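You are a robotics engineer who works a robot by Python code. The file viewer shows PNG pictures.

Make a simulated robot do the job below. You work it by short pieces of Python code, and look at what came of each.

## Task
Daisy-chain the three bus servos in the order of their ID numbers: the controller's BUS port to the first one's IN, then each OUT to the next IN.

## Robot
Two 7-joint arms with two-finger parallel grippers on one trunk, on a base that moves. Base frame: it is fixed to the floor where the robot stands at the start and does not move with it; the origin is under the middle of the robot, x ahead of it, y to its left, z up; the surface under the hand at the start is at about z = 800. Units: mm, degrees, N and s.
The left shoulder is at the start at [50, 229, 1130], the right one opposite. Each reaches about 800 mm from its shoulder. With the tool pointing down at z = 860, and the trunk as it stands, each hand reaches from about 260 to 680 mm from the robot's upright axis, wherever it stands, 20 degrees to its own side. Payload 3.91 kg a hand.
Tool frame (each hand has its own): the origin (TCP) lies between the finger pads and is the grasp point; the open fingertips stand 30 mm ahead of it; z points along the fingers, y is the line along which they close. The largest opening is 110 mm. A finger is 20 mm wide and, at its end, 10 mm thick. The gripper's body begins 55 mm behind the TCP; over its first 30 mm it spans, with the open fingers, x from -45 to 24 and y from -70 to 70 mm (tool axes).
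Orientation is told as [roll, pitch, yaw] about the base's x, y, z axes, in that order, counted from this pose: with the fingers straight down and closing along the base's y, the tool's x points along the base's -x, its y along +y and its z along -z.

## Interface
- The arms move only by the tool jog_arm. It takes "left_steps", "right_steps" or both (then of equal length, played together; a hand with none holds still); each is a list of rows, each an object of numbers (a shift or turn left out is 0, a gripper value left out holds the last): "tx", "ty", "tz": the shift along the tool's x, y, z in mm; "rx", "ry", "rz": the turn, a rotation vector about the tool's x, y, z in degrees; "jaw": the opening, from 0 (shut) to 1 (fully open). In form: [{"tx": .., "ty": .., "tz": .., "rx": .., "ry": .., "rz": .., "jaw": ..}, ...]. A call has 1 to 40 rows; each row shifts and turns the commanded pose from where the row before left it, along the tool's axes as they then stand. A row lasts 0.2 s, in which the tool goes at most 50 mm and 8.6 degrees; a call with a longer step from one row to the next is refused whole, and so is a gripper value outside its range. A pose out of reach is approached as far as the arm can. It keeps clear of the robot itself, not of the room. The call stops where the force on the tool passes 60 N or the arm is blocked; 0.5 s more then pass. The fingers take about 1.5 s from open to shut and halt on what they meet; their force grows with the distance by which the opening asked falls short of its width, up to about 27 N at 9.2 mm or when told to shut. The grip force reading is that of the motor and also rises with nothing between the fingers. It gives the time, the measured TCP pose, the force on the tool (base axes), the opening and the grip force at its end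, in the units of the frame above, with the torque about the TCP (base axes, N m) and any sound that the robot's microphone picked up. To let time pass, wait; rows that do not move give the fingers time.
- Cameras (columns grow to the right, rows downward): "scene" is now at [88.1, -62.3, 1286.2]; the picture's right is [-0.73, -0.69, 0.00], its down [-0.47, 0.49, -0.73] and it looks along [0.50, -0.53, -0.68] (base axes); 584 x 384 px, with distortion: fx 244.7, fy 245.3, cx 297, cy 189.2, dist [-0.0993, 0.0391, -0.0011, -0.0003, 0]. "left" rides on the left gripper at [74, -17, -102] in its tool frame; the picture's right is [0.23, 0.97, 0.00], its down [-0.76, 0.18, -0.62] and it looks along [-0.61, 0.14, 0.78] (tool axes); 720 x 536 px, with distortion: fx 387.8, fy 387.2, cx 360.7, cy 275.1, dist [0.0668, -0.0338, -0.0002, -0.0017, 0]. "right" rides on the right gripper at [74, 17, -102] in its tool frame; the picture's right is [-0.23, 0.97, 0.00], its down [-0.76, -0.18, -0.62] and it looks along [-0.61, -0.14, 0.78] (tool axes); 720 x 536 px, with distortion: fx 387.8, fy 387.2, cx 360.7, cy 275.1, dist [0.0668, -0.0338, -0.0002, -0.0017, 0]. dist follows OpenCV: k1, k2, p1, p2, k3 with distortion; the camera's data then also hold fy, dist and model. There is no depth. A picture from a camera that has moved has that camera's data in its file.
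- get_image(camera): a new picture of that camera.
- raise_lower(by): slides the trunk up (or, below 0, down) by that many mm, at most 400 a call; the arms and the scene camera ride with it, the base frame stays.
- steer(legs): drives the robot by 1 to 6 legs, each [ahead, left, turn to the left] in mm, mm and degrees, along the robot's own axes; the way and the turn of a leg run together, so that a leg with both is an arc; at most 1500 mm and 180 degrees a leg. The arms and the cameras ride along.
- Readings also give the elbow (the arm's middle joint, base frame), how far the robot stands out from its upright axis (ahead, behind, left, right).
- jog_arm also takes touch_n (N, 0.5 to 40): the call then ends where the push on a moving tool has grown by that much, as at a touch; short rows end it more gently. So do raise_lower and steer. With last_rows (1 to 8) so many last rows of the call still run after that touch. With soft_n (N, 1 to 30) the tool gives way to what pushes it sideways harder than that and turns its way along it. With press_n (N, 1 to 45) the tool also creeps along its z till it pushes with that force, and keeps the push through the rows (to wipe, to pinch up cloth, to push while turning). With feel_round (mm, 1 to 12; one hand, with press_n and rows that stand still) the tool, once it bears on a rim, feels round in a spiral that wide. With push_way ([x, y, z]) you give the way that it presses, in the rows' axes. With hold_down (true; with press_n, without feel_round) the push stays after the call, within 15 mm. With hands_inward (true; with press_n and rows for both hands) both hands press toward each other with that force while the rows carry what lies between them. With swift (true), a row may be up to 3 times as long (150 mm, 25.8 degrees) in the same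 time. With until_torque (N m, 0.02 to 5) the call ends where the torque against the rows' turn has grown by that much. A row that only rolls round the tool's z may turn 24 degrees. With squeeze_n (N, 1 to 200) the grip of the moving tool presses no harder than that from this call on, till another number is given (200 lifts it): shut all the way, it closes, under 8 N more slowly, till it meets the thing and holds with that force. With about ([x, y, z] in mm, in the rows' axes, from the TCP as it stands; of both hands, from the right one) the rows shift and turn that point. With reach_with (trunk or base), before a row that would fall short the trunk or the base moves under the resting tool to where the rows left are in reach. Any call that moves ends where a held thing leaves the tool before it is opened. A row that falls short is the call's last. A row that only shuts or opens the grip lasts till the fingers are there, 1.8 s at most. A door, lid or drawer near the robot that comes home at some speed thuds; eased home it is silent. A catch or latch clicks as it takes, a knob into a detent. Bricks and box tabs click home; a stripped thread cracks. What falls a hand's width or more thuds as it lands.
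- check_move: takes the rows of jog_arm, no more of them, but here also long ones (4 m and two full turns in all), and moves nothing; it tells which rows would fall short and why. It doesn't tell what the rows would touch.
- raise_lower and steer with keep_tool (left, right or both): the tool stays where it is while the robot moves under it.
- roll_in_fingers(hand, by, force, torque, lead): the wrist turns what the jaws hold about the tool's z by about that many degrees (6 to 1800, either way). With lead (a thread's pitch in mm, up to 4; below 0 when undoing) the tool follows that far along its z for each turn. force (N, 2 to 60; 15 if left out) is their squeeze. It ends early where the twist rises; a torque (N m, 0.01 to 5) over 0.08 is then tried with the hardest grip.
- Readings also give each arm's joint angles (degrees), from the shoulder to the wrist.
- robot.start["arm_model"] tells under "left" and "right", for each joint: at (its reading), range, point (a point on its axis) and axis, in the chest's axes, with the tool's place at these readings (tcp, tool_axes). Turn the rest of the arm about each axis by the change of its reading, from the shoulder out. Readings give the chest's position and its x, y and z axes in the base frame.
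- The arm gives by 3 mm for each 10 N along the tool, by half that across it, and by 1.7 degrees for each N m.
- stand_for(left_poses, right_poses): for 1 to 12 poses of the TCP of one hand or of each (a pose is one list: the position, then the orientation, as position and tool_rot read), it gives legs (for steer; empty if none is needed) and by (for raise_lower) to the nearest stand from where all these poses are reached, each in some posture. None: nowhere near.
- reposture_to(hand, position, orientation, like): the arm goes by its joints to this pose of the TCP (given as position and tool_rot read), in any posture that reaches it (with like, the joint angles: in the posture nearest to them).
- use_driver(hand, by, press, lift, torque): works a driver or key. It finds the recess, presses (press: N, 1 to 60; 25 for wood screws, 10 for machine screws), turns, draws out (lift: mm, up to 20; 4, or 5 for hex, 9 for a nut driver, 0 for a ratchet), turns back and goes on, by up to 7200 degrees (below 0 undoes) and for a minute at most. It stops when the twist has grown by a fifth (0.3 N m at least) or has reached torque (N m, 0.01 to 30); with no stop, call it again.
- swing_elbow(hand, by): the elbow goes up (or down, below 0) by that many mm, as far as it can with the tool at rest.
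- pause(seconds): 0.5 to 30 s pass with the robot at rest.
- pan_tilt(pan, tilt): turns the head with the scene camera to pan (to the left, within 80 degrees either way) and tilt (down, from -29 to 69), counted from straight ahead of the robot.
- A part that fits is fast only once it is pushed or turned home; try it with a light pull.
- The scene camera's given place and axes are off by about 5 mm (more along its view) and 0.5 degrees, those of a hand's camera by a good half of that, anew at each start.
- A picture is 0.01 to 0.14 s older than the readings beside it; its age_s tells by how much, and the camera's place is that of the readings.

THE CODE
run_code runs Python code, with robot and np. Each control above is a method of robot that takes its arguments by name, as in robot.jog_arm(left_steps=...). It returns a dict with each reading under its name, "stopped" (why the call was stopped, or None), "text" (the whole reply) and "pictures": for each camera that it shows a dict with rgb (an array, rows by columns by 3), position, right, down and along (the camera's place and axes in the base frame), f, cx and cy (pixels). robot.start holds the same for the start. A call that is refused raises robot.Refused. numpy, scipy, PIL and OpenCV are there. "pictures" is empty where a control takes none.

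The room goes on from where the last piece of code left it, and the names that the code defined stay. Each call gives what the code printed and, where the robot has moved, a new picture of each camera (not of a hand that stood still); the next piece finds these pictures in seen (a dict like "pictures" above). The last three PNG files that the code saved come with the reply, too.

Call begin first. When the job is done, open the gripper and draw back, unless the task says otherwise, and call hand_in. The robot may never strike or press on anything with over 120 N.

Request:
begin()

```text
The code runs in /workdir/runs/start0.
time_s: 0.0
left_position: [415.4, -21.7, 1095.0]
left_tool_rot: [-0.1, 0.0, 0.1]
left_wrist_force: [0.2, -0.4, 0.0]
left_torque: [0.01, -0.02, 0.0]
left_gripper_width: 109.8
left_grasp_force: 0.1
left_joint angles: [117.4, 10.2, -95.5, 86.9, -63.1, 91.1, -104.2]
left_elbow: [326.9, 265.2, 1270.2]
right_position: [270.6, -396.6, 1087.0]
right_tool_rot: [0.0, 0.0, 0.0]
right_wrist_force: [0.1, -0.1, -0.7]
right_torque: [0.01, 0.01, 0.02]
right_gripper_width: 110.0
right_grasp_force: 0.0
right_joint angles: [44.6, 104.0, -19.1, 125.8, -65.8, 104.8, -148.6]
right_elbow: [14.0, -530.9, 1190.5]
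trunk travel left (down, up): [-350.0, 153.0]
robot x, y, heading: [-0.1, -1.5, -0.0]
stands out: [461.0, 295.0, 321.0, 600.0]
chest position: [1.0, -1.2, 1130.4]
chest axes: [[1.0, 0.0, 0.0], [0.0, 1.0, 0.0], [0.0, 0.0, 1.0]]
head pan, tilt: [-46.6, 42.7]
at 0 s; pictures: scene, right, left
```

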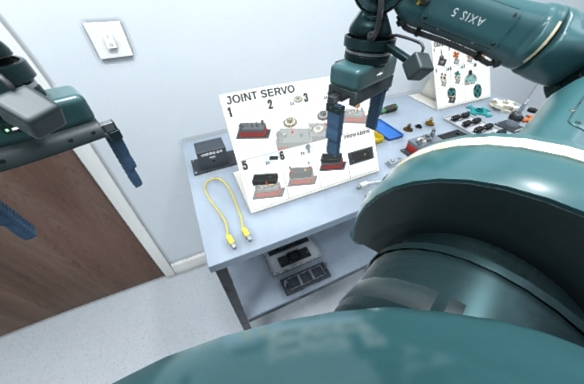

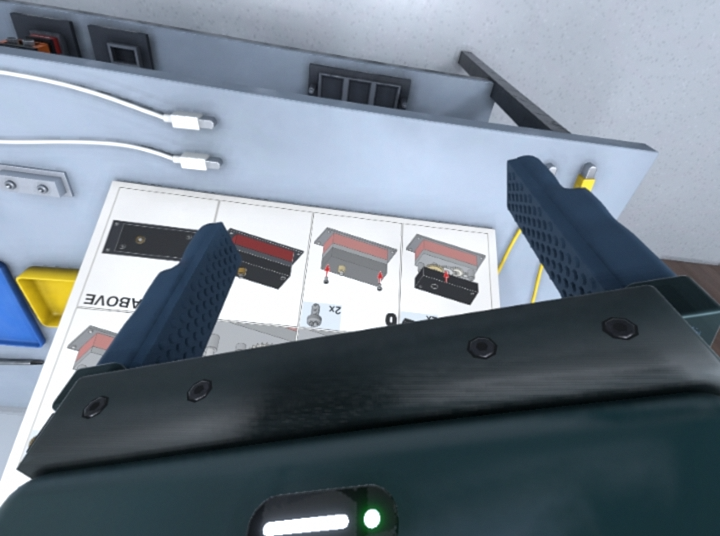

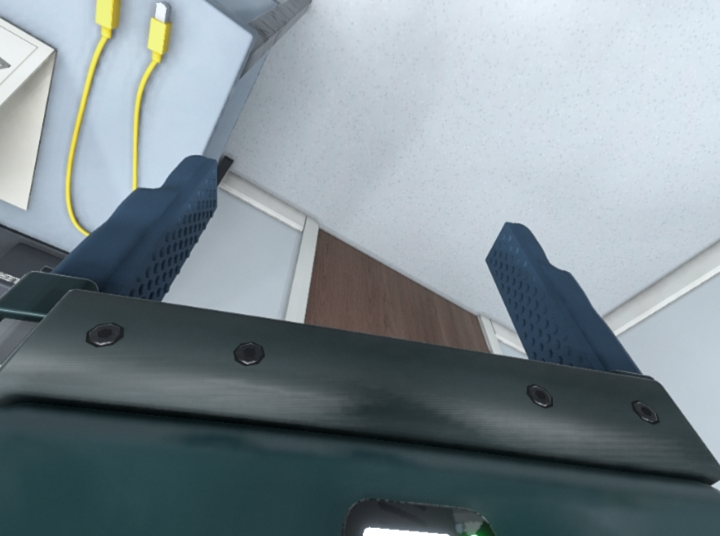

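```python
import json, time
from PIL import Image
s=robot.start
print(s.keys())
for k,v in s.items():
    if k!='pictures': print(k, v)
for c,p in s['pictures'].items():
    print(c,{k:v for k,v in p.items() if k!='rgb'})
r=robot.pan_tilt(pan=-80,tilt=35)
print(r['text'])
```

```text
dict_keys(['stopped', 'text', 'time_s', 'left_position', 'left_tool_rot', 'left_wrist_force', 'left_torque', 'left_gripper_width', 'left_grasp_force', 'left_joint angles', 'left_elbow', 'right_position', 'right_tool_rot', 'right_wrist_force', 'right_torque', 'right_gripper_width', 'right_grasp_force', 'right_joint angles', 'right_elbow', 'trunk travel left (down, up)', 'robot x, y, heading', 'stands out', 'chest position', 'chest axes', 'head pan, tilt', 'pictures', 'arm_model'])
stopped None
text time_s: 0.0
left_position: [415.4, -21.7, 1095.0]
left_tool_rot: [-0.1, 0.0, 0.1]
left_wrist_force: [0.2, -0.4, 0.0]
left_torque: [0.01, -0.02, 0.0]
left_gripper_width: 109.8
left_grasp_force: 0.1
left_joint angles: [117.4, 10.2, -95.5, 86.9, -63.1, 91.1, -104.2]
left_elbow: [326.9, 265.2, 1270.2]
right_position: [270.6, -396.6, 1087.0]
right_tool_rot: [0.0, 0.0, 0.0]
right_wrist_force: [0.1, -0.1, -0.7]
right_torque: [0.01, 0.01, 0.02]
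right_gripper_width: 110.0
right_grasp_force: 0.0
right_joint angles: [44.6, 104.0, -19.1, 125.8, -65.8, 104.8, -148.6]
right_elbow: [14.0, -530.9, 1190.5]
trunk travel left (down, up): [-350.0, 153.0]
robot x, y, heading: [-0.1, -1.5, -0.0]
stands out: [461.0, 295.0, 321.0, 600.0]
chest position: [1.0, -1.2, 1130.4]
chest axes: [[1.0, 0.0, 0.0], [0.0, 1.0, 0.0], [0.0, 0.0, 1.0]]
head pan, tilt: [-46.6, 42.7]
time_s 0.0
left_position [415.4, -21.7, 1095.0]
left_tool_rot [-0.1, 0.0, 0.1]
left_wrist_force [0.2, -0.4, 0.0]
left_torque [0.01, -0.02, 0.0]
left_gripper_width 109.8
left_grasp_force 0.1
left_joint angles [117.4, 10.2, -95.5, 86.9, -63.1, 91.1, -104.2]
left_elbow [326.9, 265.2, 1270.2]
right_position [270.6, -396.6, 1087.0]
right_tool_rot [0.0, 0.0, 0.0]
right_wrist_force [0.1, -0.1, -0.7]
right_torque [0.01, 0.01, 0.02]
right_gripper_width 110.0
right_grasp_force 0.0
right_joint angles [44.6, 104.0, -19.1, 125.8, -65.8, 104.8, -148.6]
right_elbow [14.0, -530.9, 1190.5]
trunk travel left (down, up) [-350.0, 153.0]
robot x, y, heading [-0.1, -1.5, -0.0]
stands out [461.0, 295.0, 321.0, 600.0]
chest position [1.0, -1.2, 1130.4]
chest axes [[1.0, 0.0, 0.0], [0.0, 1.0, 0.0], [0.0, 0.0, 1.0]]
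head pan, tilt [-46.6, 42.7]
arm_model {'left': {'at': [117.4, 10.21, -95.47, 86.95, -63.12, 91.14, -104.19], 'range': [[-66.0, 170.0], [-23.0, 147.0], [-147.0, 147.0], [2.0, 144.0], [-164.0, 164.0], [-115.0, 115.0], [-172.0, 172.0]], 'point': [[50.0, 164.6, 0.0], [50.0, 229.0, 0.0], [131.3, 245.5, 42.1], [324.9, 264.4, 140.3], [365.8, 175.9, 151.4], [416.1, -21.7, 155.6], [416.2, -21.7, 100.6]], 'axis': [[0.0, -1.0, 0.0], [-0.4602, 0.0, 0.8878], [-0.8737, -0.1773, -0.4529], [0.4431, 0.0938, -0.8915], [-0.2468, 0.9688, -0.0207], [0.9691, 0.2469, 0.0005], [-0.0007, 0.0007, 1.0]], 'slides': [False, False, False, False, False, False, False], 'tcp': [416.3, -21.8, -34.4], 'tool_axes': [[-1.0, -0.0018, -0.0007], [-0.0018, 1.0, -0.0007], [0.0007, -0.0007, -1.0]]}, 'right': {'at': [44.62, 104.02, -19.09, 125.81, -65.82, 104.76, -148.63], 'range': [[-66.0, 170.0], [-23.0, 147.0], [-147.0, 147.0], [2.0, 144.0], [-164.0, 164.0], [-115.0, 115.0], [-172.0, 172.0]], 'point': [[50.0, -164.6, 0.0], [50.0, -229.0, 0.0], [34.2, -319.2, 16.0], [15.2, -531.4, 62.2], [102.2, -499.7, 94.5], [270.6, -397.0, 146.4], [270.6, -397.0, 91.4]], 'axis': [[0.0, -1.0, 0.0], [-0.7118, 0.0, -0.7024], [-0.1702, -0.9702, 0.1724], [-0.4112, 0.2289, 0.8823], [0.8258, 0.5034, 0.2542], [-0.5205, 0.8538, 0.0002], [-0.0006, -0.0002, -1.0]], 'slides': [False, False, False, False, False, False, False], 'tcp': [270.5, -397.0, -43.6], 'tool_axes': [[-1.0, 0.0001, 0.0006], [0.0001, 1.0, -0.0002], [-0.0006, -0.0002, -1.0]]}}
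scene {'position': array([  88.1,  -62.3, 1286.2]), 'right': array([-0.727 , -0.6866,  0.    ]), 'down': array([-0.466 ,  0.4934, -0.7344]), 'along': array([ 0.5043, -0.5339, -0.6787]), 'f': 244.7, 'cx': 297.0, 'cy': 189.2, 'fy': 245.3, 'dist': array([-0.0993,  0.0391, -0.0011, -0.0003,  0.    ]), 'model': 'radial', 'age_s': 0.031}
right {'position': array([ 197. , -380.4, 1189.6]), 'right': array([2.268e-01, 9.739e-01, 1.000e-04]), 'down': array([ 0.7626, -0.1776,  0.622 ]), 'along': array([ 0.6059, -0.141 , -0.783 ]), 'f': 387.8, 'cx': 360.7, 'cy': 275.1, 'fy': 387.2, 'dist': array([ 0.0668, -0.0338, -0.0002, -0.0017,  0.    ]), 'model': 'radial', 'age_s': 0.015}
left {'position': array([ 343. ,  -37.6, 1196.7]), 'right': array([-2.299e-01,  9.732e-01, -7.000e-04]), 'down': array([0.7614, 0.1803, 0.6226]), 'along': array([ 0.6061,  0.1425, -0.7825]), 'f': 387.8, 'cx': 360.7, 'cy': 275.1, 'fy': 387.2, 'dist': array([ 0.0668, -0.0338, -0.0002, -0.0017,  0.    ]), 'model': 'radial', 'age_s': 0.035}
time_s: 1.4
left_position: [415.4, -21.7, 1095.0]
left_tool_rot: [-0.1, 0.0, 0.1]
left_wrist_force: [0.2, -0.1, 0.3]
left_torque: [-0.01, 0.03, 0.0]
left_gripper_width: 109.8
left_grasp_force: 0.0
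left_joint angles: [117.4, 10.2, -95.5, 86.9, -63.1, 91.1, -104.2]
left_elbow: [326.9, 265.2, 1270.2]
right_position: [270.6, -396.6, 1087.0]
right_tool_rot: [0.0, 0.0, 0.0]
right_wrist_force: [-0.3, 0.0, -1.0]
right_torque: [-0.03, -0.01, 0.0]
right_gripper_width: 110.0
right_grasp_force: 0.1
right_joint angles: [44.6, 104.0, -19.1, 125.8, -65.8, 104.8, -148.6]
right_elbow: [14.0, -530.9, 1190.5]
trunk travel left (down, up): [-350.0, 153.0]
robot x, y, heading: [-0.1, -1.5, -0.0]
stands out: [461.0, 295.0, 321.0, 600.0]
chest position: [1.0, -1.2, 1130.4]
chest axes: [[1.0, 0.0, 0.0], [0.0, 1.0, 0.0], [0.0, 0.0, 1.0]]
head pan, tilt: [-80.1, 35.0]
at 1 s; pictures: scene
```

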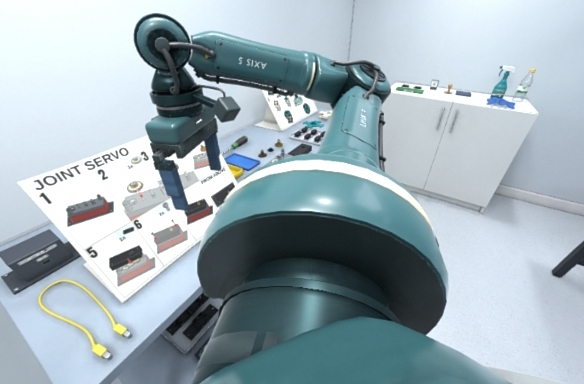

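```python
import cv2
from scipy.spatial.transform import Rotation as Rot
np.set_printoptions(precision=1,suppress=True,linewidth=160)
def K_of(p): return np.array([[p['f'],0,p['cx']],[0,p.get('fy',p['f']),p['cy']],[0,0,1.]])
def Rc(p): return np.array([p['right'],p['down'],p['along']]).T
def ray(p,u,v):
    n=cv2.undistortPointsIter(np.array([[[u,v]]],float),K_of(p),np.array(p['dist'],float),None,None,(cv2.TERM_CRITERIA_COUNT|cv2.TERM_CRITERIA_EPS,100,1e-9))[0,0]
    d=Rc(p)@np.array([n[0],n[1],1.]); return np.array(p['position'],float), d/np.linalg.norm(d)
def onz(p,u,v,z):
    o,d=ray(p,u,v); return o+d*(z-o[2])/d[2]
def proj(p,X):
    X=np.atleast_2d(np.array(X,float)); c=(X-np.array(p['position']))@Rc(p)
    uv,_=cv2.projectPoints(c,np.zeros(3),np.zeros(3),K_of(p),np.array(p['dist'],float)); return uv[:,0].squeeze()
def tri(obs):
    A=np.zeros((3,3));b=np.zeros(3);rs=[]
    for p,u,v in obs:
        o,d=ray(p,u,v);M=np.eye(3)-np.outer(d,d);A+=M;b+=M@o;rs.append((o,M))
    X=np.linalg.solve(A,b); return X,[round(float(np.linalg.norm(M@(X-o))),2) for o,M in rs]
def save(p,name,box=None,s=1):
    im=Image.fromarray(p['rgb'] if isinstance(p,dict) else p)
    if box: im=im.crop(box)
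    if s!=1: im=im.resize((int(im.width*s),int(im.height*s)),Image.BICUBIC)
    im.save(name)
P=robot.start['pictures']
for uv in [(208,268),(182,138),(350,220),(230,242),(248,235)]: print(uv,onz(P['scene'],*uv,800))
for uv in [(655,150),(0,55),(300,100),(200,122),(205,163),(115,182),(495,228)]: print('r',uv,onz(P['right'],*uv,800))
for uv in [(252,38),(160,20)]: print('l',uv,onz(P['left'],*uv,800))
r=robot.pan_tilt(pan=0,tilt=30); save(r['pictures']['scene'] if r['pictures'] else robot.get_image(camera='scene')['pictures']['scene'],'a.png')
r=robot.pan_tilt(pan=70,tilt=30)
```

```text
(208, 268) [ 416.4 -123.7  800. ]
(182, 138) [ 976.6 -349.9  800. ]
(350, 220) [ 268.9 -453.8  800. ]
(230, 242) [ 438.3 -199.1  800. ]
(248, 235) [ 423.3 -242.3  800. ]
r (655, 150) [ 409.6 -127.3  800. ]
r (0, 55) [ 191.6 -697.9  800. ]
r (300, 100) [ 281.8 -458.2  800. ]
r (200, 122) [ 279.9 -558.2  800. ]
r (205, 163) [ 318.3 -573.1  800. ]
r (115, 182) [ 317.4 -674.3  800. ]
r (495, 228) [ 465.7 -282.5  800. ]
l (252, 38) [ 416.4 -117.   800. ]
l (160, 20) [ 422.  -192.3  800. ]
at 5 s; pictures: scene, a.png
```

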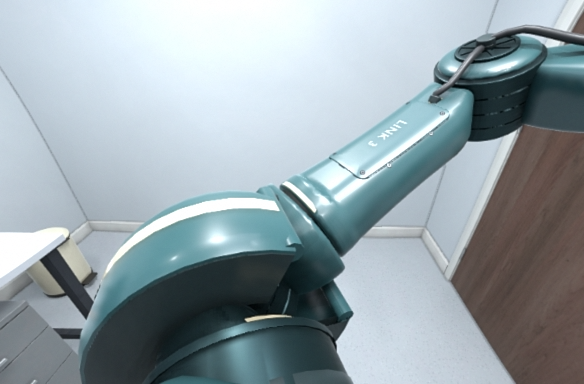

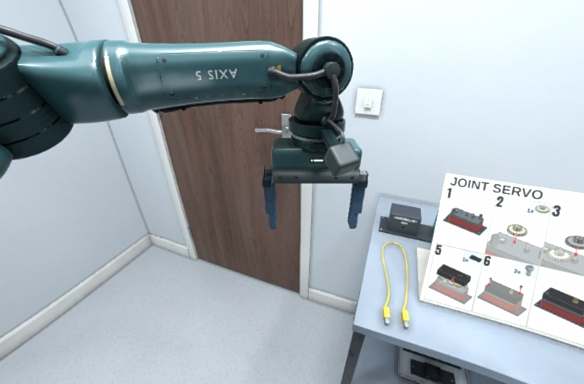

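```python
R0=np.diag([-1.,1.,-1.])
def RPY(r): return Rot.from_euler('xyz',r,degrees=True).as_matrix()@R0
def toRPY(R): return Rot.from_matrix(R@R0.T).as_euler('xyz',degrees=True)
S={'r':r}
def upd(r):
    if 'left_position' in r: S['r']=r
    return r
def pose(h): return np.array(S['r'][h+'_position'],float),RPY(S['r'][h+'_tool_rot'])
def rows_between(p0,Ra,p1,Rb,step=40,rstep=7,jaw=None,n=None):
    rv=Rot.from_matrix(Ra.T@Rb).as_rotvec()
    if n is None: n=max(1,int(np.ceil(max(np.linalg.norm(p1-p0)/step,np.degrees(np.linalg.norm(rv))/rstep))))
    rows=[];R=Ra.copy();d=(p1-p0)/n;dr=Rot.from_rotvec(rv/n).as_matrix();rd=np.degrees(rv/n)
    for i in range(n):
        t=R.T@d
        row=dict(tx=float(t[0]),ty=float(t[1]),tz=float(t[2]),rx=float(rd[0]),ry=float(rd[1]),rz=float(rd[2]))
        if jaw is not None: row['jaw']=float(jaw)
        rows.append(row);R=R@dr
    return rows
def brief(r,h=None):
    for k in ([h] if h else ['left','right']):
        print(k,'p',r[k+'_position'],'rot',r[k+'_tool_rot'],'F',r[k+'_wrist_force'],'T',r[k+'_torque'],'w',r[k+'_gripper_width'],'g',r[k+'_grasp_force'])
    if r['stopped']: print('STOPPED',r['stopped'])
    extra=[l for l in r['text'].split('\n') if not any(l.startswith(x) for x in ['time_s','left_','right_','trunk travel','robot x','stands out','chest ','head pan'])]
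    print('  |',' '.join(extra))
def goto(h,p=None,R=None,jaw=None,step=40,rstep=7,quiet=False,**kw):
    p0,Ra=pose(h)
    p=p0 if p is None else np.array(p,float)
    R=Ra if R is None else (RPY(R) if np.ndim(R)==1 else R)
    rows=rows_between(p0,Ra,p,R,step,rstep,jaw)
    for i in range(0,len(rows),40):
        r=upd(robot.jog_arm(**{h+'_steps':rows[i:i+40]},**kw))
        if r['stopped']: break
    if not quiet: brief(r,h)
    return r
def img(c): return robot.get_image(camera=c)['pictures'][c]
r=upd(robot.raise_lower(by=150)); brief(r)
r=goto('left',[330,300,1240],[0,0,0])
r=upd(robot.steer(legs=[[0,0,-21.1]])); print(r['text'])
r=upd(robot.pan_tilt(pan=-20,tilt=40))
```

```text
left p [416.7, -23.0, 1246.0] rot [-0.1, 0.0, 0.1] F [-0.5, 0.4, 0.5] T [0.01, -0.03, 0.0] w 109.8 g 0.0
right p [271.2, -397.1, 1236.8] rot [0.0, 0.1, 0.0] F [0.6, 0.0, 0.3] T [-0.01, -0.01, 0.02] w 110.0 g 0.1
  | 
left p [328.6, 302.3, 1239.8] rot [-0.2, -0.1, 0.0] F [-0.1, -0.4, 0.8] T [-0.01, -0.02, 0.02] w 109.8 g 0.0
  | left joints allow a turn about the tool's z of: [40.0, -300.0]
time_s: 11.4
left_position: [415.5, 165.2, 1240.0]
left_tool_rot: [0.1, 0.0, -20.5]
left_wrist_force: [-0.8, 0.6, -0.7]
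left_torque: [-0.01, -0.01, -0.01]
left_gripper_width: 109.8
left_grasp_force: 0.1
left_joint angles: [122.6, 72.9, -94.9, 123.3, -67.0, 106.3, -126.6]
left_elbow: [320.0, 436.7, 1340.5]
right_position: [112.0, -467.2, 1236.3]
right_tool_rot: [0.0, 0.0, -20.8]
right_wrist_force: [-0.5, 0.2, 0.0]
right_torque: [0.02, 0.0, -0.03]
right_gripper_width: 110.0
right_grasp_force: 0.0
right_joint angles: [44.7, 104.0, -19.1, 125.8, -65.8, 104.8, -148.7]
right_elbow: [-175.0, -506.0, 1342.5]
trunk travel left (down, up): [-500.0, 3.0]
robot x, y, heading: [-0.2, 1.8, -20.9]
stands out: [377.0, 295.0, 583.0, 600.0]
chest position: [0.3, 1.0, 1279.1]
chest axes: [[0.9351, -0.3543, 0.0], [0.3543, 0.9351, -0.0003], [0.0001, 0.0003, 1.0]]
head pan, tilt: [70.0, 30.0]
at 13 s; pictures: scene, right, left
```

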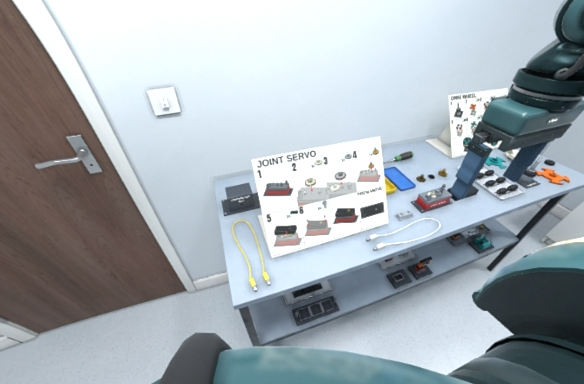

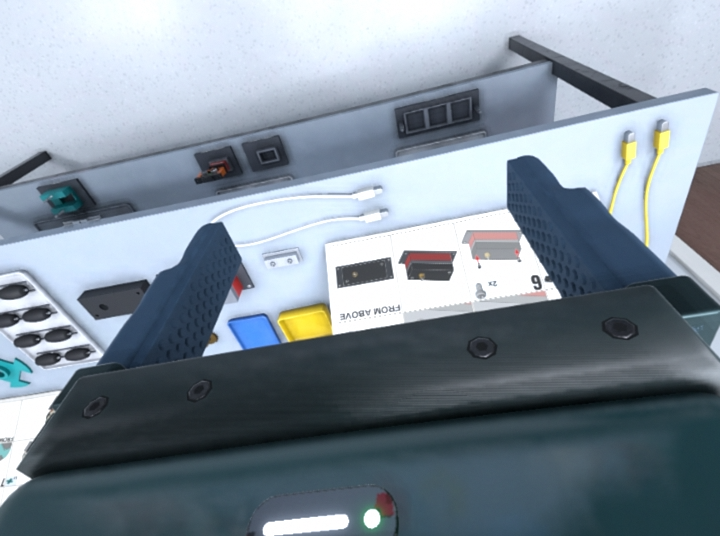

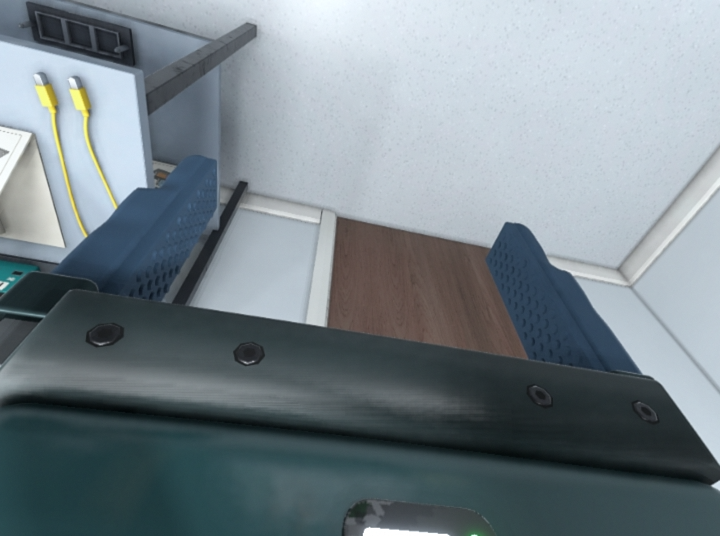

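```python
p=img('scene'); save(p,'a.png',(200,80,584,320),3)
r=upd(robot.pan_tilt(pan=-75,tilt=20)); save(img('scene'),'b.png',None,2)
r=upd(robot.pan_tilt(pan=80,tilt=20)); save(img('scene'),'c.png',None,2)
```

```text
at 18 s; pictures: scene, a.png, b.png, c.png
```

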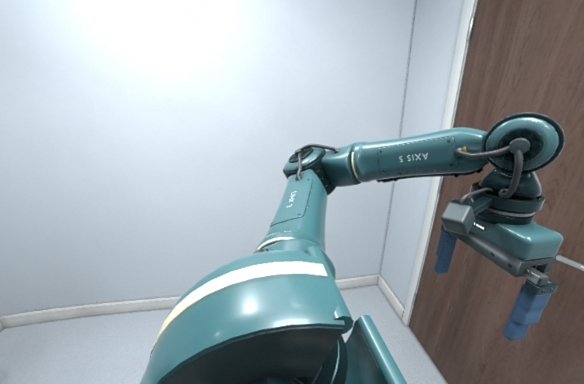

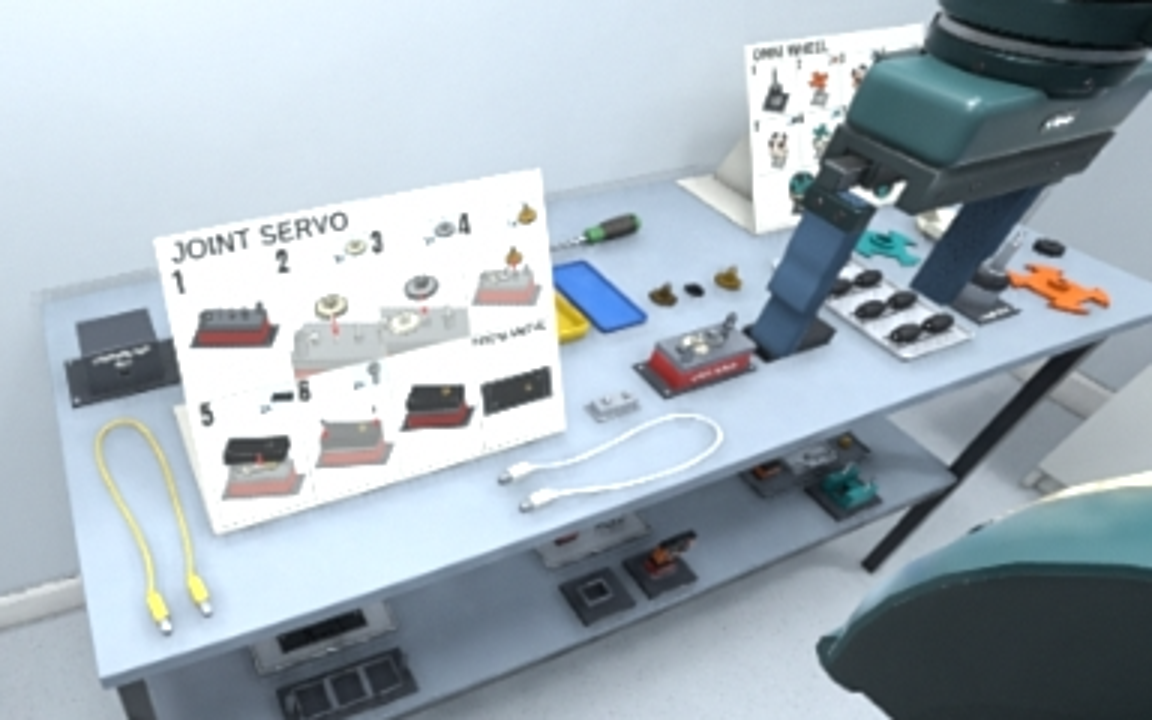

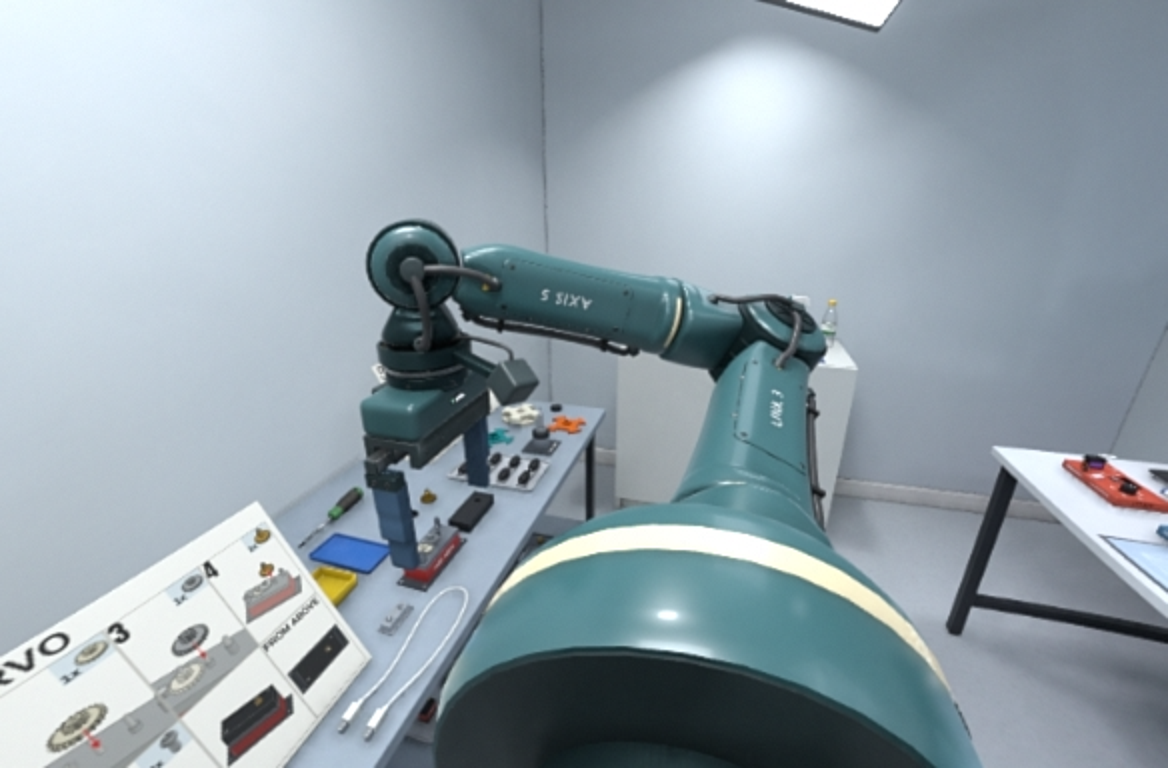

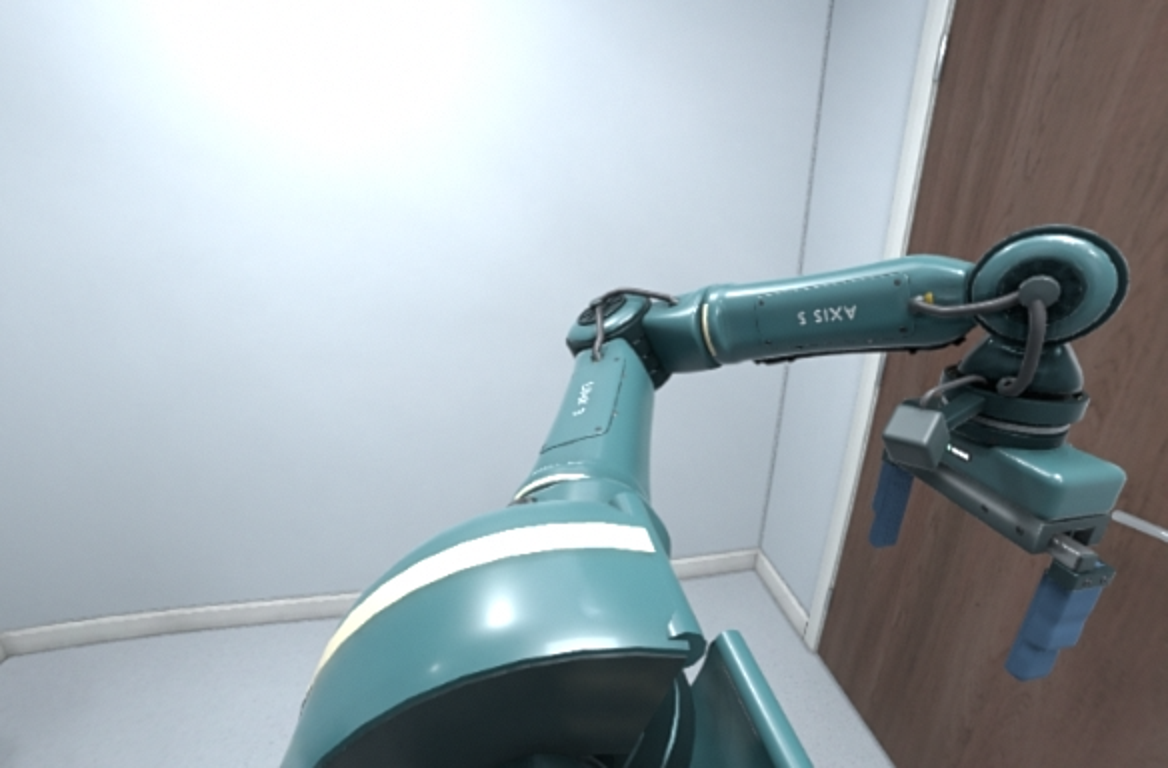

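```python
r=upd(robot.pan_tilt(pan=0,tilt=40)); p=img('scene')
save(p,'a.png',(250,100,550,330),4)
def lookR(h,along,yaw_up=None):
    pass
r=goto('left',[600,-130,1240],[0,-15,-21])
```

```text
left p [598.9, -128.7, 1238.6] rot [-0.4, -14.7, -20.8] F [-0.4, 0.4, 1.1] T [-0.01, 0.02, -0.01] w 109.8 g 0.0
  | left joints allow a turn about the tool's z of: [30.0, -310.0]
at 22 s; pictures: scene, left, a.png
```

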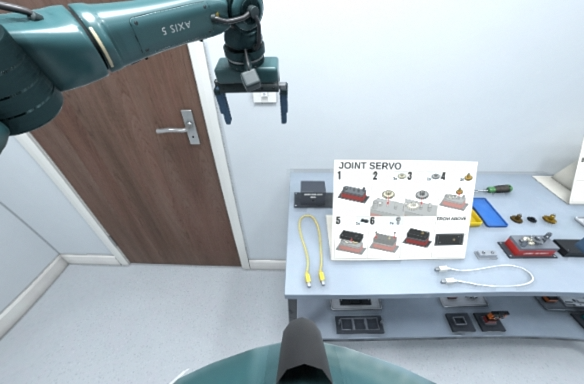

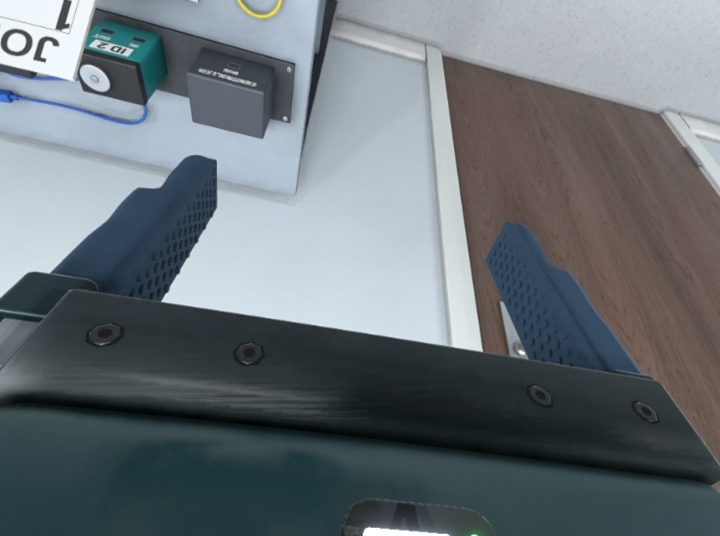

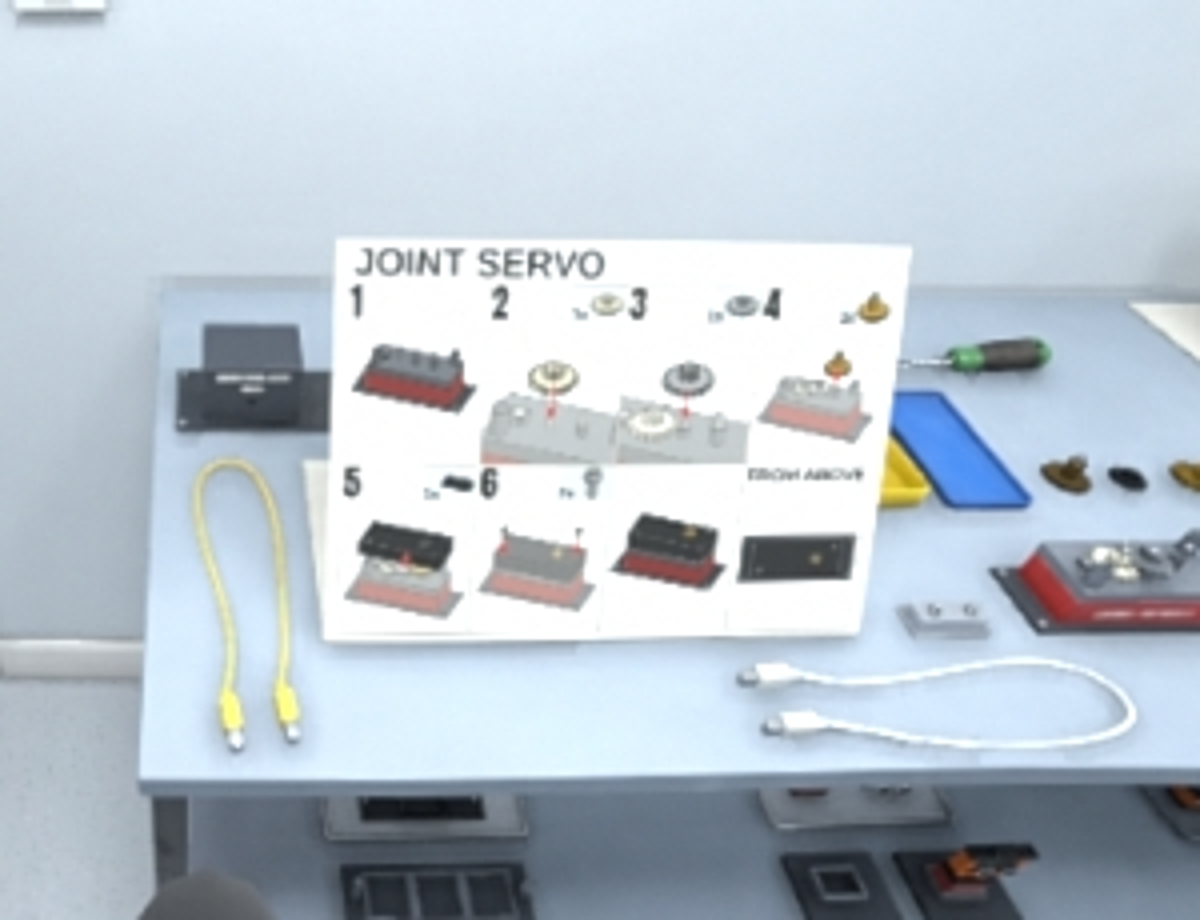

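```python
ps=seen['scene']; pl=seen['left']
for uv in [(285,294),(584,291),(291,170),(331,260),(465,258),(294,207),(326,215)]: print(uv,onz(ps,*uv,800))
print(tri([(ps,334,160),(pl,76,80)]))
print(tri([(ps,334,160),(robot.start['pictures']['scene'],219,93)]))
print(tri([(ps,477.5,161.5),(p,477.5,161.5)][:1]+[(robot.start['pictures']['scene'],372,75)]))
for uv in [(296,195),(294,62),(289,123),(233,66),(107,33),(140,42)]: print('l',uv,onz(pl,*uv,800))
print(S['r']['text'])
```

```text
(285, 294) [ 419.7 -124.7  800. ]
(584, 291) [ 115.1 -912.4  800. ]
(291, 170) [ 959.2 -336.5  800. ]
(331, 260) [ 472.8 -291.1  800. ]
(465, 258) [ 318.1 -689.8  800. ]
(294, 207) [ 731.  -266.3  800. ]
(326, 215) [ 650.5 -360.4  800. ]
(array([ 609.7, -340.3, 1062.5]), [3.49, 3.49])
(array([ 592.6, -335.4, 1077.4]), [2.63, 2.63])
(array([ 463.7, -778.2, 1046.4]), [12.64, 12.64])
l (296, 195) [ 939.2 -320.8  800. ]
l (294, 62) [ 722.9 -261.2  800. ]
l (289, 123) [ 804.5 -292.8  800. ]
l (233, 66) [ 719.7 -342.7  800. ]
l (107, 33) [ 666.6 -484.7  800. ]
l (140, 42) [ 680.5 -449.1  800. ]
time_s: 22.1
left_position: [598.9, -128.7, 1238.6]
left_tool_rot: [-0.4, -14.7, -20.8]
left_wrist_force: [-0.4, 0.4, 1.1]
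left_torque: [-0.01, 0.02, -0.01]
left_gripper_width: 109.8
left_grasp_force: 0.0
left_joint angles: [109.3, 15.5, -96.8, 61.6, -83.2, 87.0, -134.3]
left_elbow: [420.2, 154.2, 1380.7]
right_position: [111.6, -467.0, 1236.3]
right_tool_rot: [0.0, 0.0, -20.8]
right_wrist_force: [0.7, -0.3, -0.1]
right_torque: [0.0, 0.02, 0.04]
right_gripper_width: 110.0
right_grasp_force: 0.1
right_joint angles: [44.6, 104.0, -19.0, 125.7, -65.8, 104.9, -148.6]
right_elbow: [-175.2, -498.2, 1344.1]
left joints allow a turn about the tool's z of: [30.0, -310.0]
trunk travel left (down, up): [-500.0, 3.0]
robot x, y, heading: [-0.2, 1.8, -20.9]
stands out: [634.0, 295.0, 360.0, 599.0]
chest position: [0.4, 0.1, 1279.1]
chest axes: [[0.935, -0.3547, 0.0002], [0.3547, 0.935, -0.0005], [0.0, 0.0006, 1.0]]
head pan, tilt: [-0.1, 39.9]
at 22 s; pictures: none, as the robot has not moved
```

```python
TH=np.radians(-21.1)
def setT(th):
    global A_,L_,RT,TH
    TH=th;A_=np.array([np.cos(th),np.sin(th),0]);L_=np.array([-np.sin(th),np.cos(th),0]);RT=np.array([A_,L_,[0,0,1]]).T
setT(TH)
def W(t): return RT@np.array(t,float)
def T(w): return RT.T@np.array(w,float)
def TR(r): return RT@RPY(r)
def tpose(h):
    p,R=pose(h); return T(p),toRPY(RT.T@R)
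def tb(h): 
    p,e=tpose(h); r=S['r']; print(h,'T p',p,'rpy',e,'F',T(r[h+'_wrist_force']),'Tq',np.round(T(r[h+'_torque']),2).tolist(),'w',r[h+'_gripper_width'],'g',r[h+'_grasp_force'],'J',r[h+'_joint angles'],'elb',T(r[h+'_elbow']))
def extra(r):
    if r['stopped']: print('STOPPED',r['stopped'])
    ex=[l for l in r['text'].split('\n') if not any(l.startswith(x) for x in ['time_s','left_','right_','trunk travel','robot x','stands out','chest ','head pan','left joints allow','right joints allow'])]
    if ex: print('  |',' '.join(ex))
def go(h,p=None,e=None,quiet=False,**kw):
    r=goto(h,None if p is None else W(p),None if e is None else (TR(e) if np.ndim(e)==1 else RT@e),quiet=True,**kw)
    if not quiet: tb(h)
    extra(r); return r
def base():
    x,y,hd=S['r']['robot x, y, heading']; print('base T',T([x,y,0])[:2],'hd',round(hd-np.degrees(TH),1),'chest z',S['r']['chest position'][2],'stands',S['r']['stands out'])
r=upd(robot.steer(legs=[[70,-330,0]])); extra(r); base(); tb('left'); tb('right')
```

```text
base T [  72.2 -327.2] hd 0.1 chest z 1280.2 stands [634.0, 295.0, 359.0, 600.0]
left T p [ 677.3 -234.5 1239.2] rpy [ -0.4 -14.7   0.3] F [ 0.6 -0.1 -0.2] Tq [0.03, -0.01, 0.01] w 109.8 g 0.1 J [109.4, 15.5, -96.7, 61.5, -83.2, 87.0, -134.3] elb [ 409.1  -34.2 1376.2]
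right T p [ 344.9 -724.2 1235.1] rpy [0.  0.  0.3] F [-0.1 -0.  -0.2] Tq [0.01, 0.0, 0.02] w 110.0 g 0.1 J [44.6, 104.0, -19.0, 125.7, -65.8, 104.9, -148.6] elb [  91.1 -859.  1341.4]
at 26 s; pictures: scene, right, left
```

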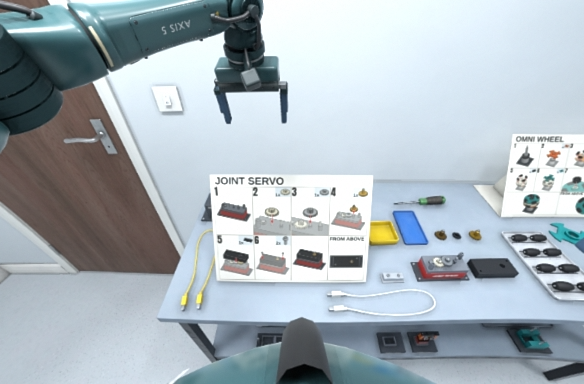

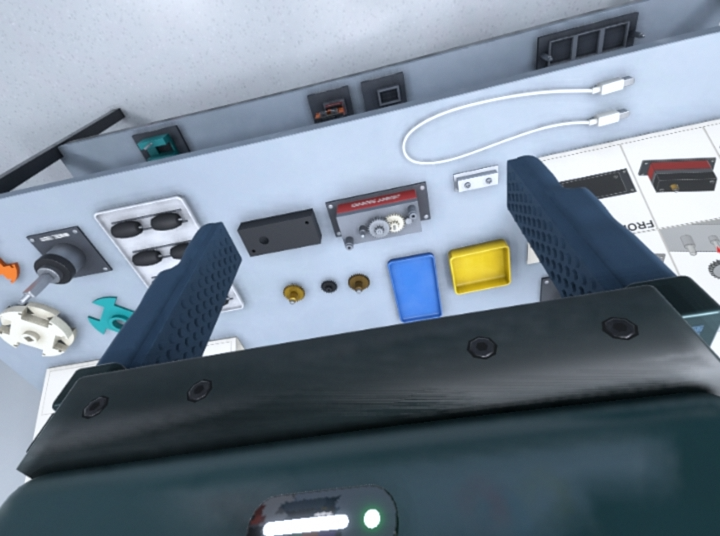

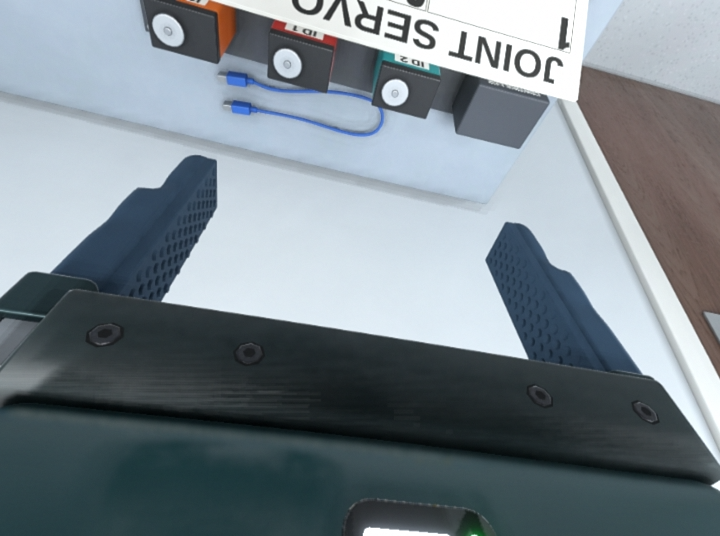

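```python
p1=seen['left']; ps2=seen['scene']
r=upd(robot.steer(legs=[[40,0,0]])); extra(r); base()
r=go('left',[745,-260,1170],[0,20,0])
```

```text
base T [ 113.2 -330. ] hd 0.5 chest z 1279.0 stands [633.0, 295.0, 359.0, 600.0]
left T p [ 732.  -246.4 1203.1] rpy [-0.   3.5 -0. ] F [-0.3  0.2  0.1] Tq [-0.03, -0.01, 0.01] w 109.8 g 0.1 J [101.7, -11.4, -101.5, 6.1, -73.9, 103.2, -162.3] elb [ 454.5 -179.3 1335.8]
  | left hand out of reach, approached as far as the arm can: row 3 (row 3: the arm is stretched; short by 6.0 mm and 3.0 degrees)
at 29 s; pictures: scene, right, left
```

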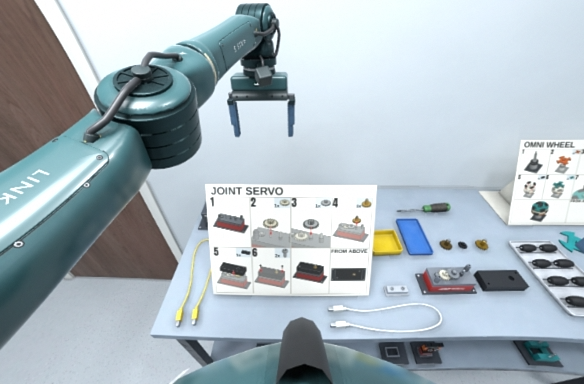

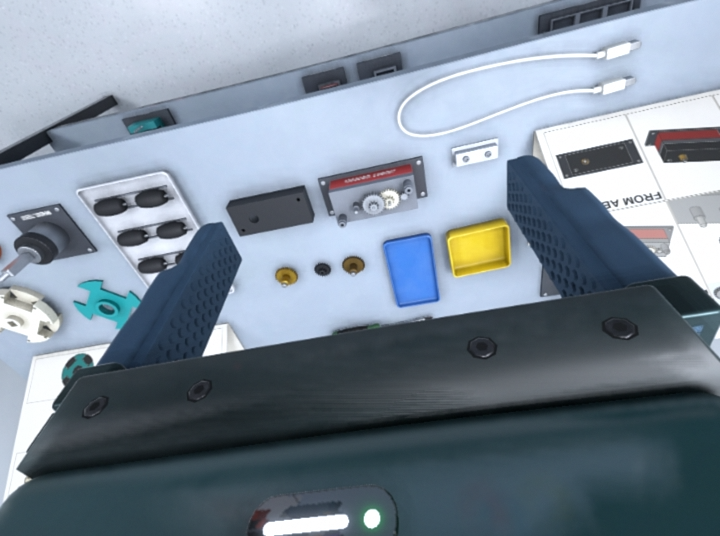

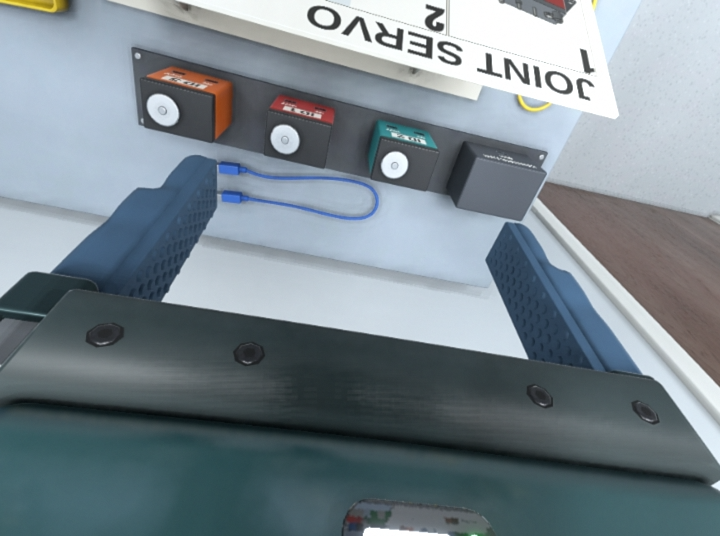

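```python
p2=seen['left']; ps3=seen['scene']; pr3=seen['right']
save(p2,'a.png',(90,0,390,230),4); save(p2,'b.png',(340,0,640,230),4)
print(T(p2['position']))
def tz(p,u,v,z): return T(onz(p,u,v,z))
def ttri(obs):
    X,e=tri(obs); return T(X),e
for n,uv in dict(pl1=(132,47),pl2=(138,126),pl3=(548,151),cardbase=(477,99),cb2=(108,0),back=(487,287),back2=(0,197)).items(): print(n,tz(p2,*uv,800))
print('card TL',ttri([(p2,618,118),(p1,577,101),(ps3,205,184),(ps,334,160)]))
print('horn2',ttri([(p2,394,165),(p1,395,92)]))
print('horn1',ttri([(p2,285,140),(p1,287,64)]))
print('horn3',ttri([(p2,162,110),(p1,168,30)]))
print('blue a',ttri([(p2,230,169),(p1,237,79)]))
print('blue b',ttri([(p2,232,197),(p1,241,108)]))
for n,uv in dict(cBL=(212,294),cBR=(369,296),tFL=(151,335)).items(): print(n,tz(ps3,*uv,800))
```

```text
[ 663.9 -262.9 1309.3]
pl1 [ 767.4 -490.8  800. ]
pl2 [ 853.6 -492.8  800. ]
pl3 [765.7  18.5 800. ]
cardbase [727.6 -96.8 800. ]
cb2 [ 728.8 -510.3  800. ]
back [989.6  33.7 800. ]
back2 [ 993.7 -677.5  800. ]
card TL (array([ 685.7, -100.4, 1070.2]), [0.59, 1.74, 2.71, 1.6])
horn2 (array([ 798.1, -188.3,  890.2]), [0.14, 0.14])
horn1 (array([ 797.2, -307.3,  894.7]), [0.6, 0.6])
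horn3 (array([ 798.3, -428. ,  890.6]), [0.11, 0.11])
blue a (array([ 880.8, -382.9,  803.6]), [0.88, 0.88])
blue b (array([ 916.7, -377.1,  810.7]), [0.73, 0.73])
cBL [544.9 -92.3 800. ]
cBR [ 541.5 -522.3  800. ]
tFL [434.2  32.7 800. ]
at 29 s; pictures: a.png, b.png
```

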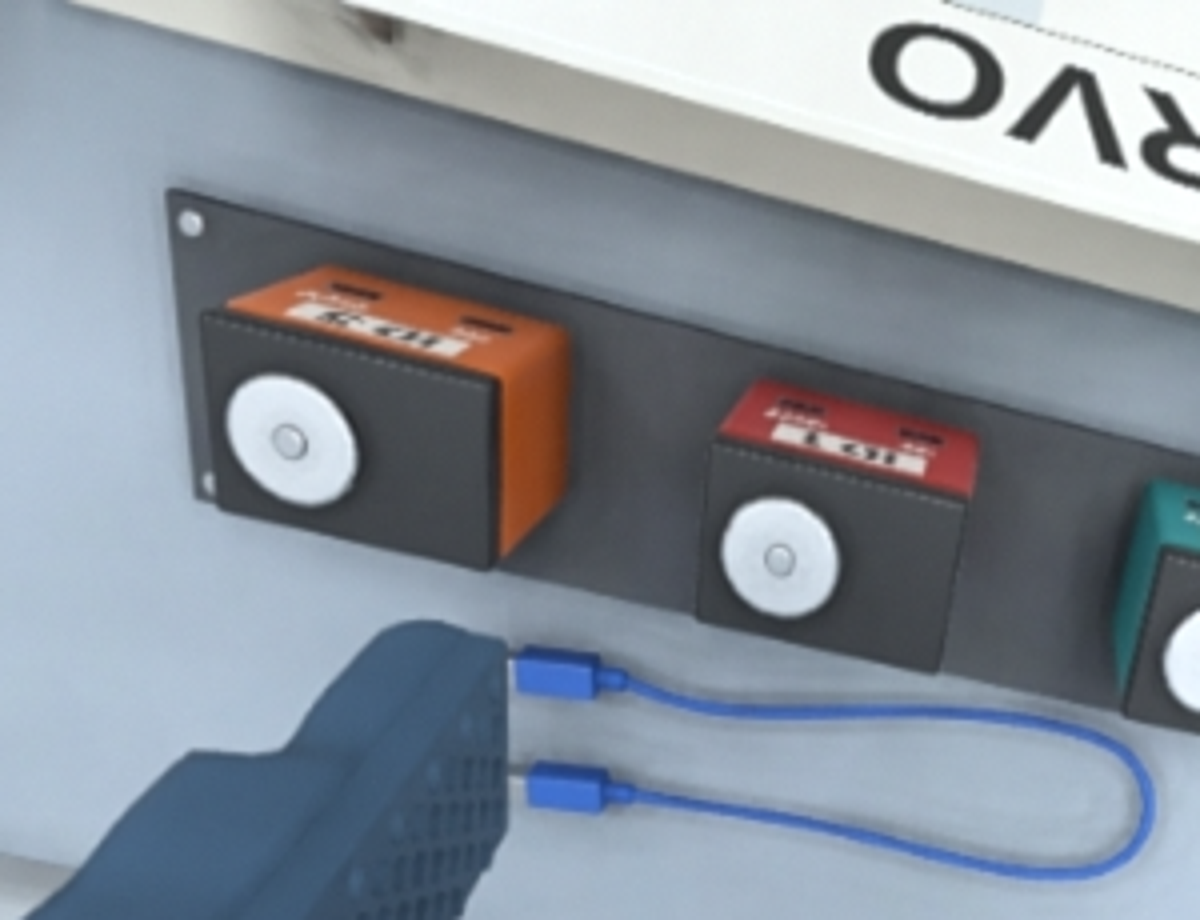

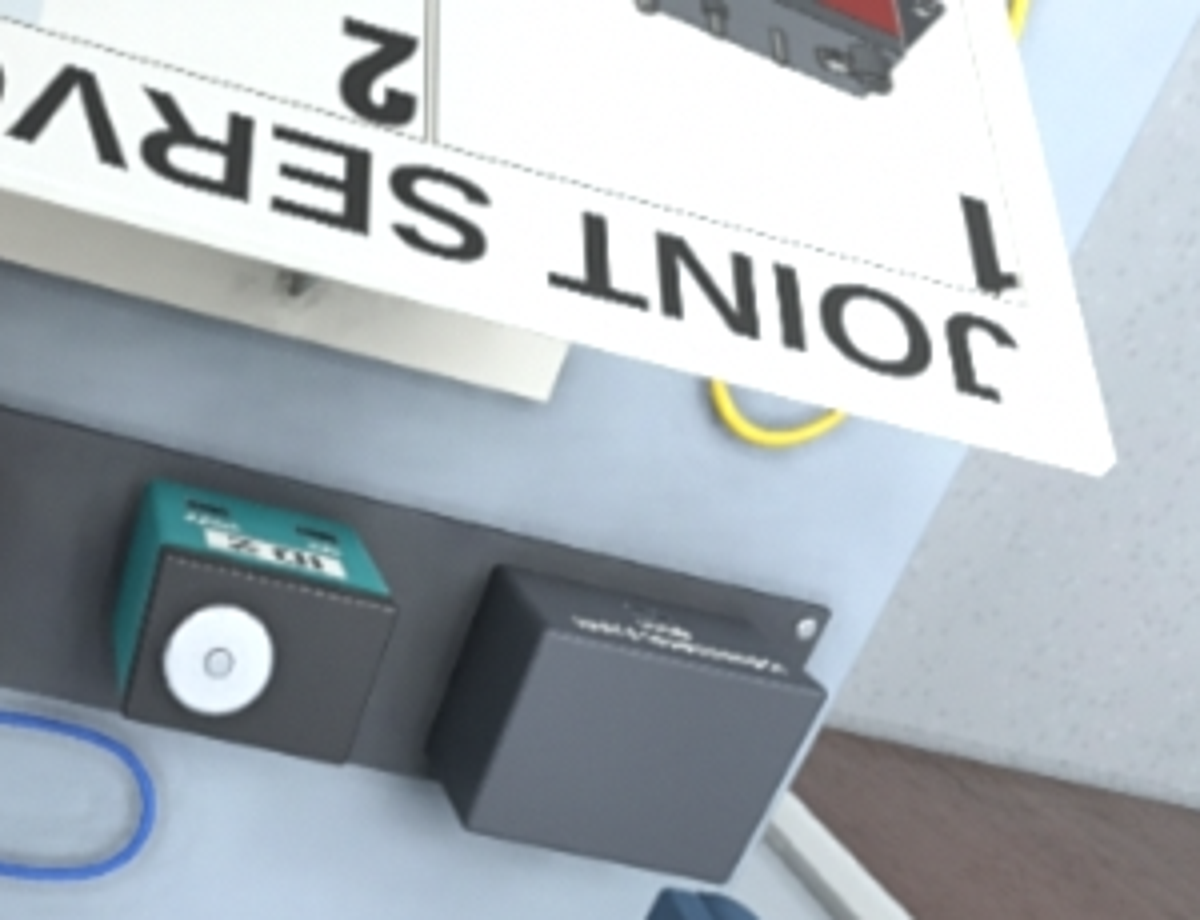

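```python
r=go('left',[620,100,1200],[0,0,0])
r=go('left',[600,130,1080],[0,0,-70])
print(S['r']['text'])
```

```text
left T p [ 618.5   99.1 1198.7] rpy [-0.4 -0.2  0. ] F [ 0.3 -0.3  1. ] Tq [0.0, 0.0, 0.0] w 109.8 g 0.0 J [107.9, 59.2, -97.1, 74.7, -83.0, 100.1, -164.6] elb [ 327.   160.5 1332.5]
left T p [ 616.2  102.8 1184.9] rpy [-0.1 -0.1 -8.2] F [-0.2 -0.1  0.2] Tq [0.02, -0.0, 0.01] w 109.8 g 0.2 J [98.5, 60.1, -84.7, 75.7, -88.9, 103.1, -172.6] elb [ 328.5  163.  1304. ]
  | left hand out of reach, approached as far as the arm can: row 2 (row 2: joint 7 at its end (1 is at the shoulder); short by 8.0 mm and 4.0 degrees)
time_s: 32.4
left_position: [611.9, -125.9, 1184.9]
left_tool_rot: [-0.1, -0.1, -29.3]
left_wrist_force: [-0.2, 0.0, 0.2]
left_torque: [0.02, -0.01, 0.01]
left_gripper_width: 109.8
left_grasp_force: 0.2
left_joint angles: [98.5, 60.1, -84.7, 75.7, -88.9, 103.1, -172.6]
left_elbow: [365.2, 33.8, 1304.0]
left hand out of reach, approached as far as the arm can: row 2 (row 2: joint 7 at its end (1 is at the shoulder); short by 8.0 mm and 4.0 degrees)
right_position: [98.8, -812.7, 1236.6]
right_tool_rot: [0.0, 0.1, -20.8]
right_wrist_force: [0.2, -0.2, 0.6]
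right_torque: [0.0, 0.0, -0.01]
right_gripper_width: 110.0
right_grasp_force: 0.1
right_joint angles: [43.8, 104.2, -18.1, 125.5, -65.5, 104.9, -148.7]
right_elbow: [-188.7, -847.7, 1342.4]
left joints allow a turn about the tool's z of: [0.0, -340.0]
trunk travel left (down, up): [-499.0, 4.0]
robot x, y, heading: [-13.0, -348.7, -20.6]
stands out: [553.0, 295.0, 547.0, 600.0]
chest position: [-13.3, -345.4, 1278.7]
chest axes: [[0.9349, -0.3549, 0.0], [0.3549, 0.9349, -0.0001], [0.0, 0.0001, 1.0]]
head pan, tilt: [-0.1, 39.9]
at 32 s; pictures: scene, left
```

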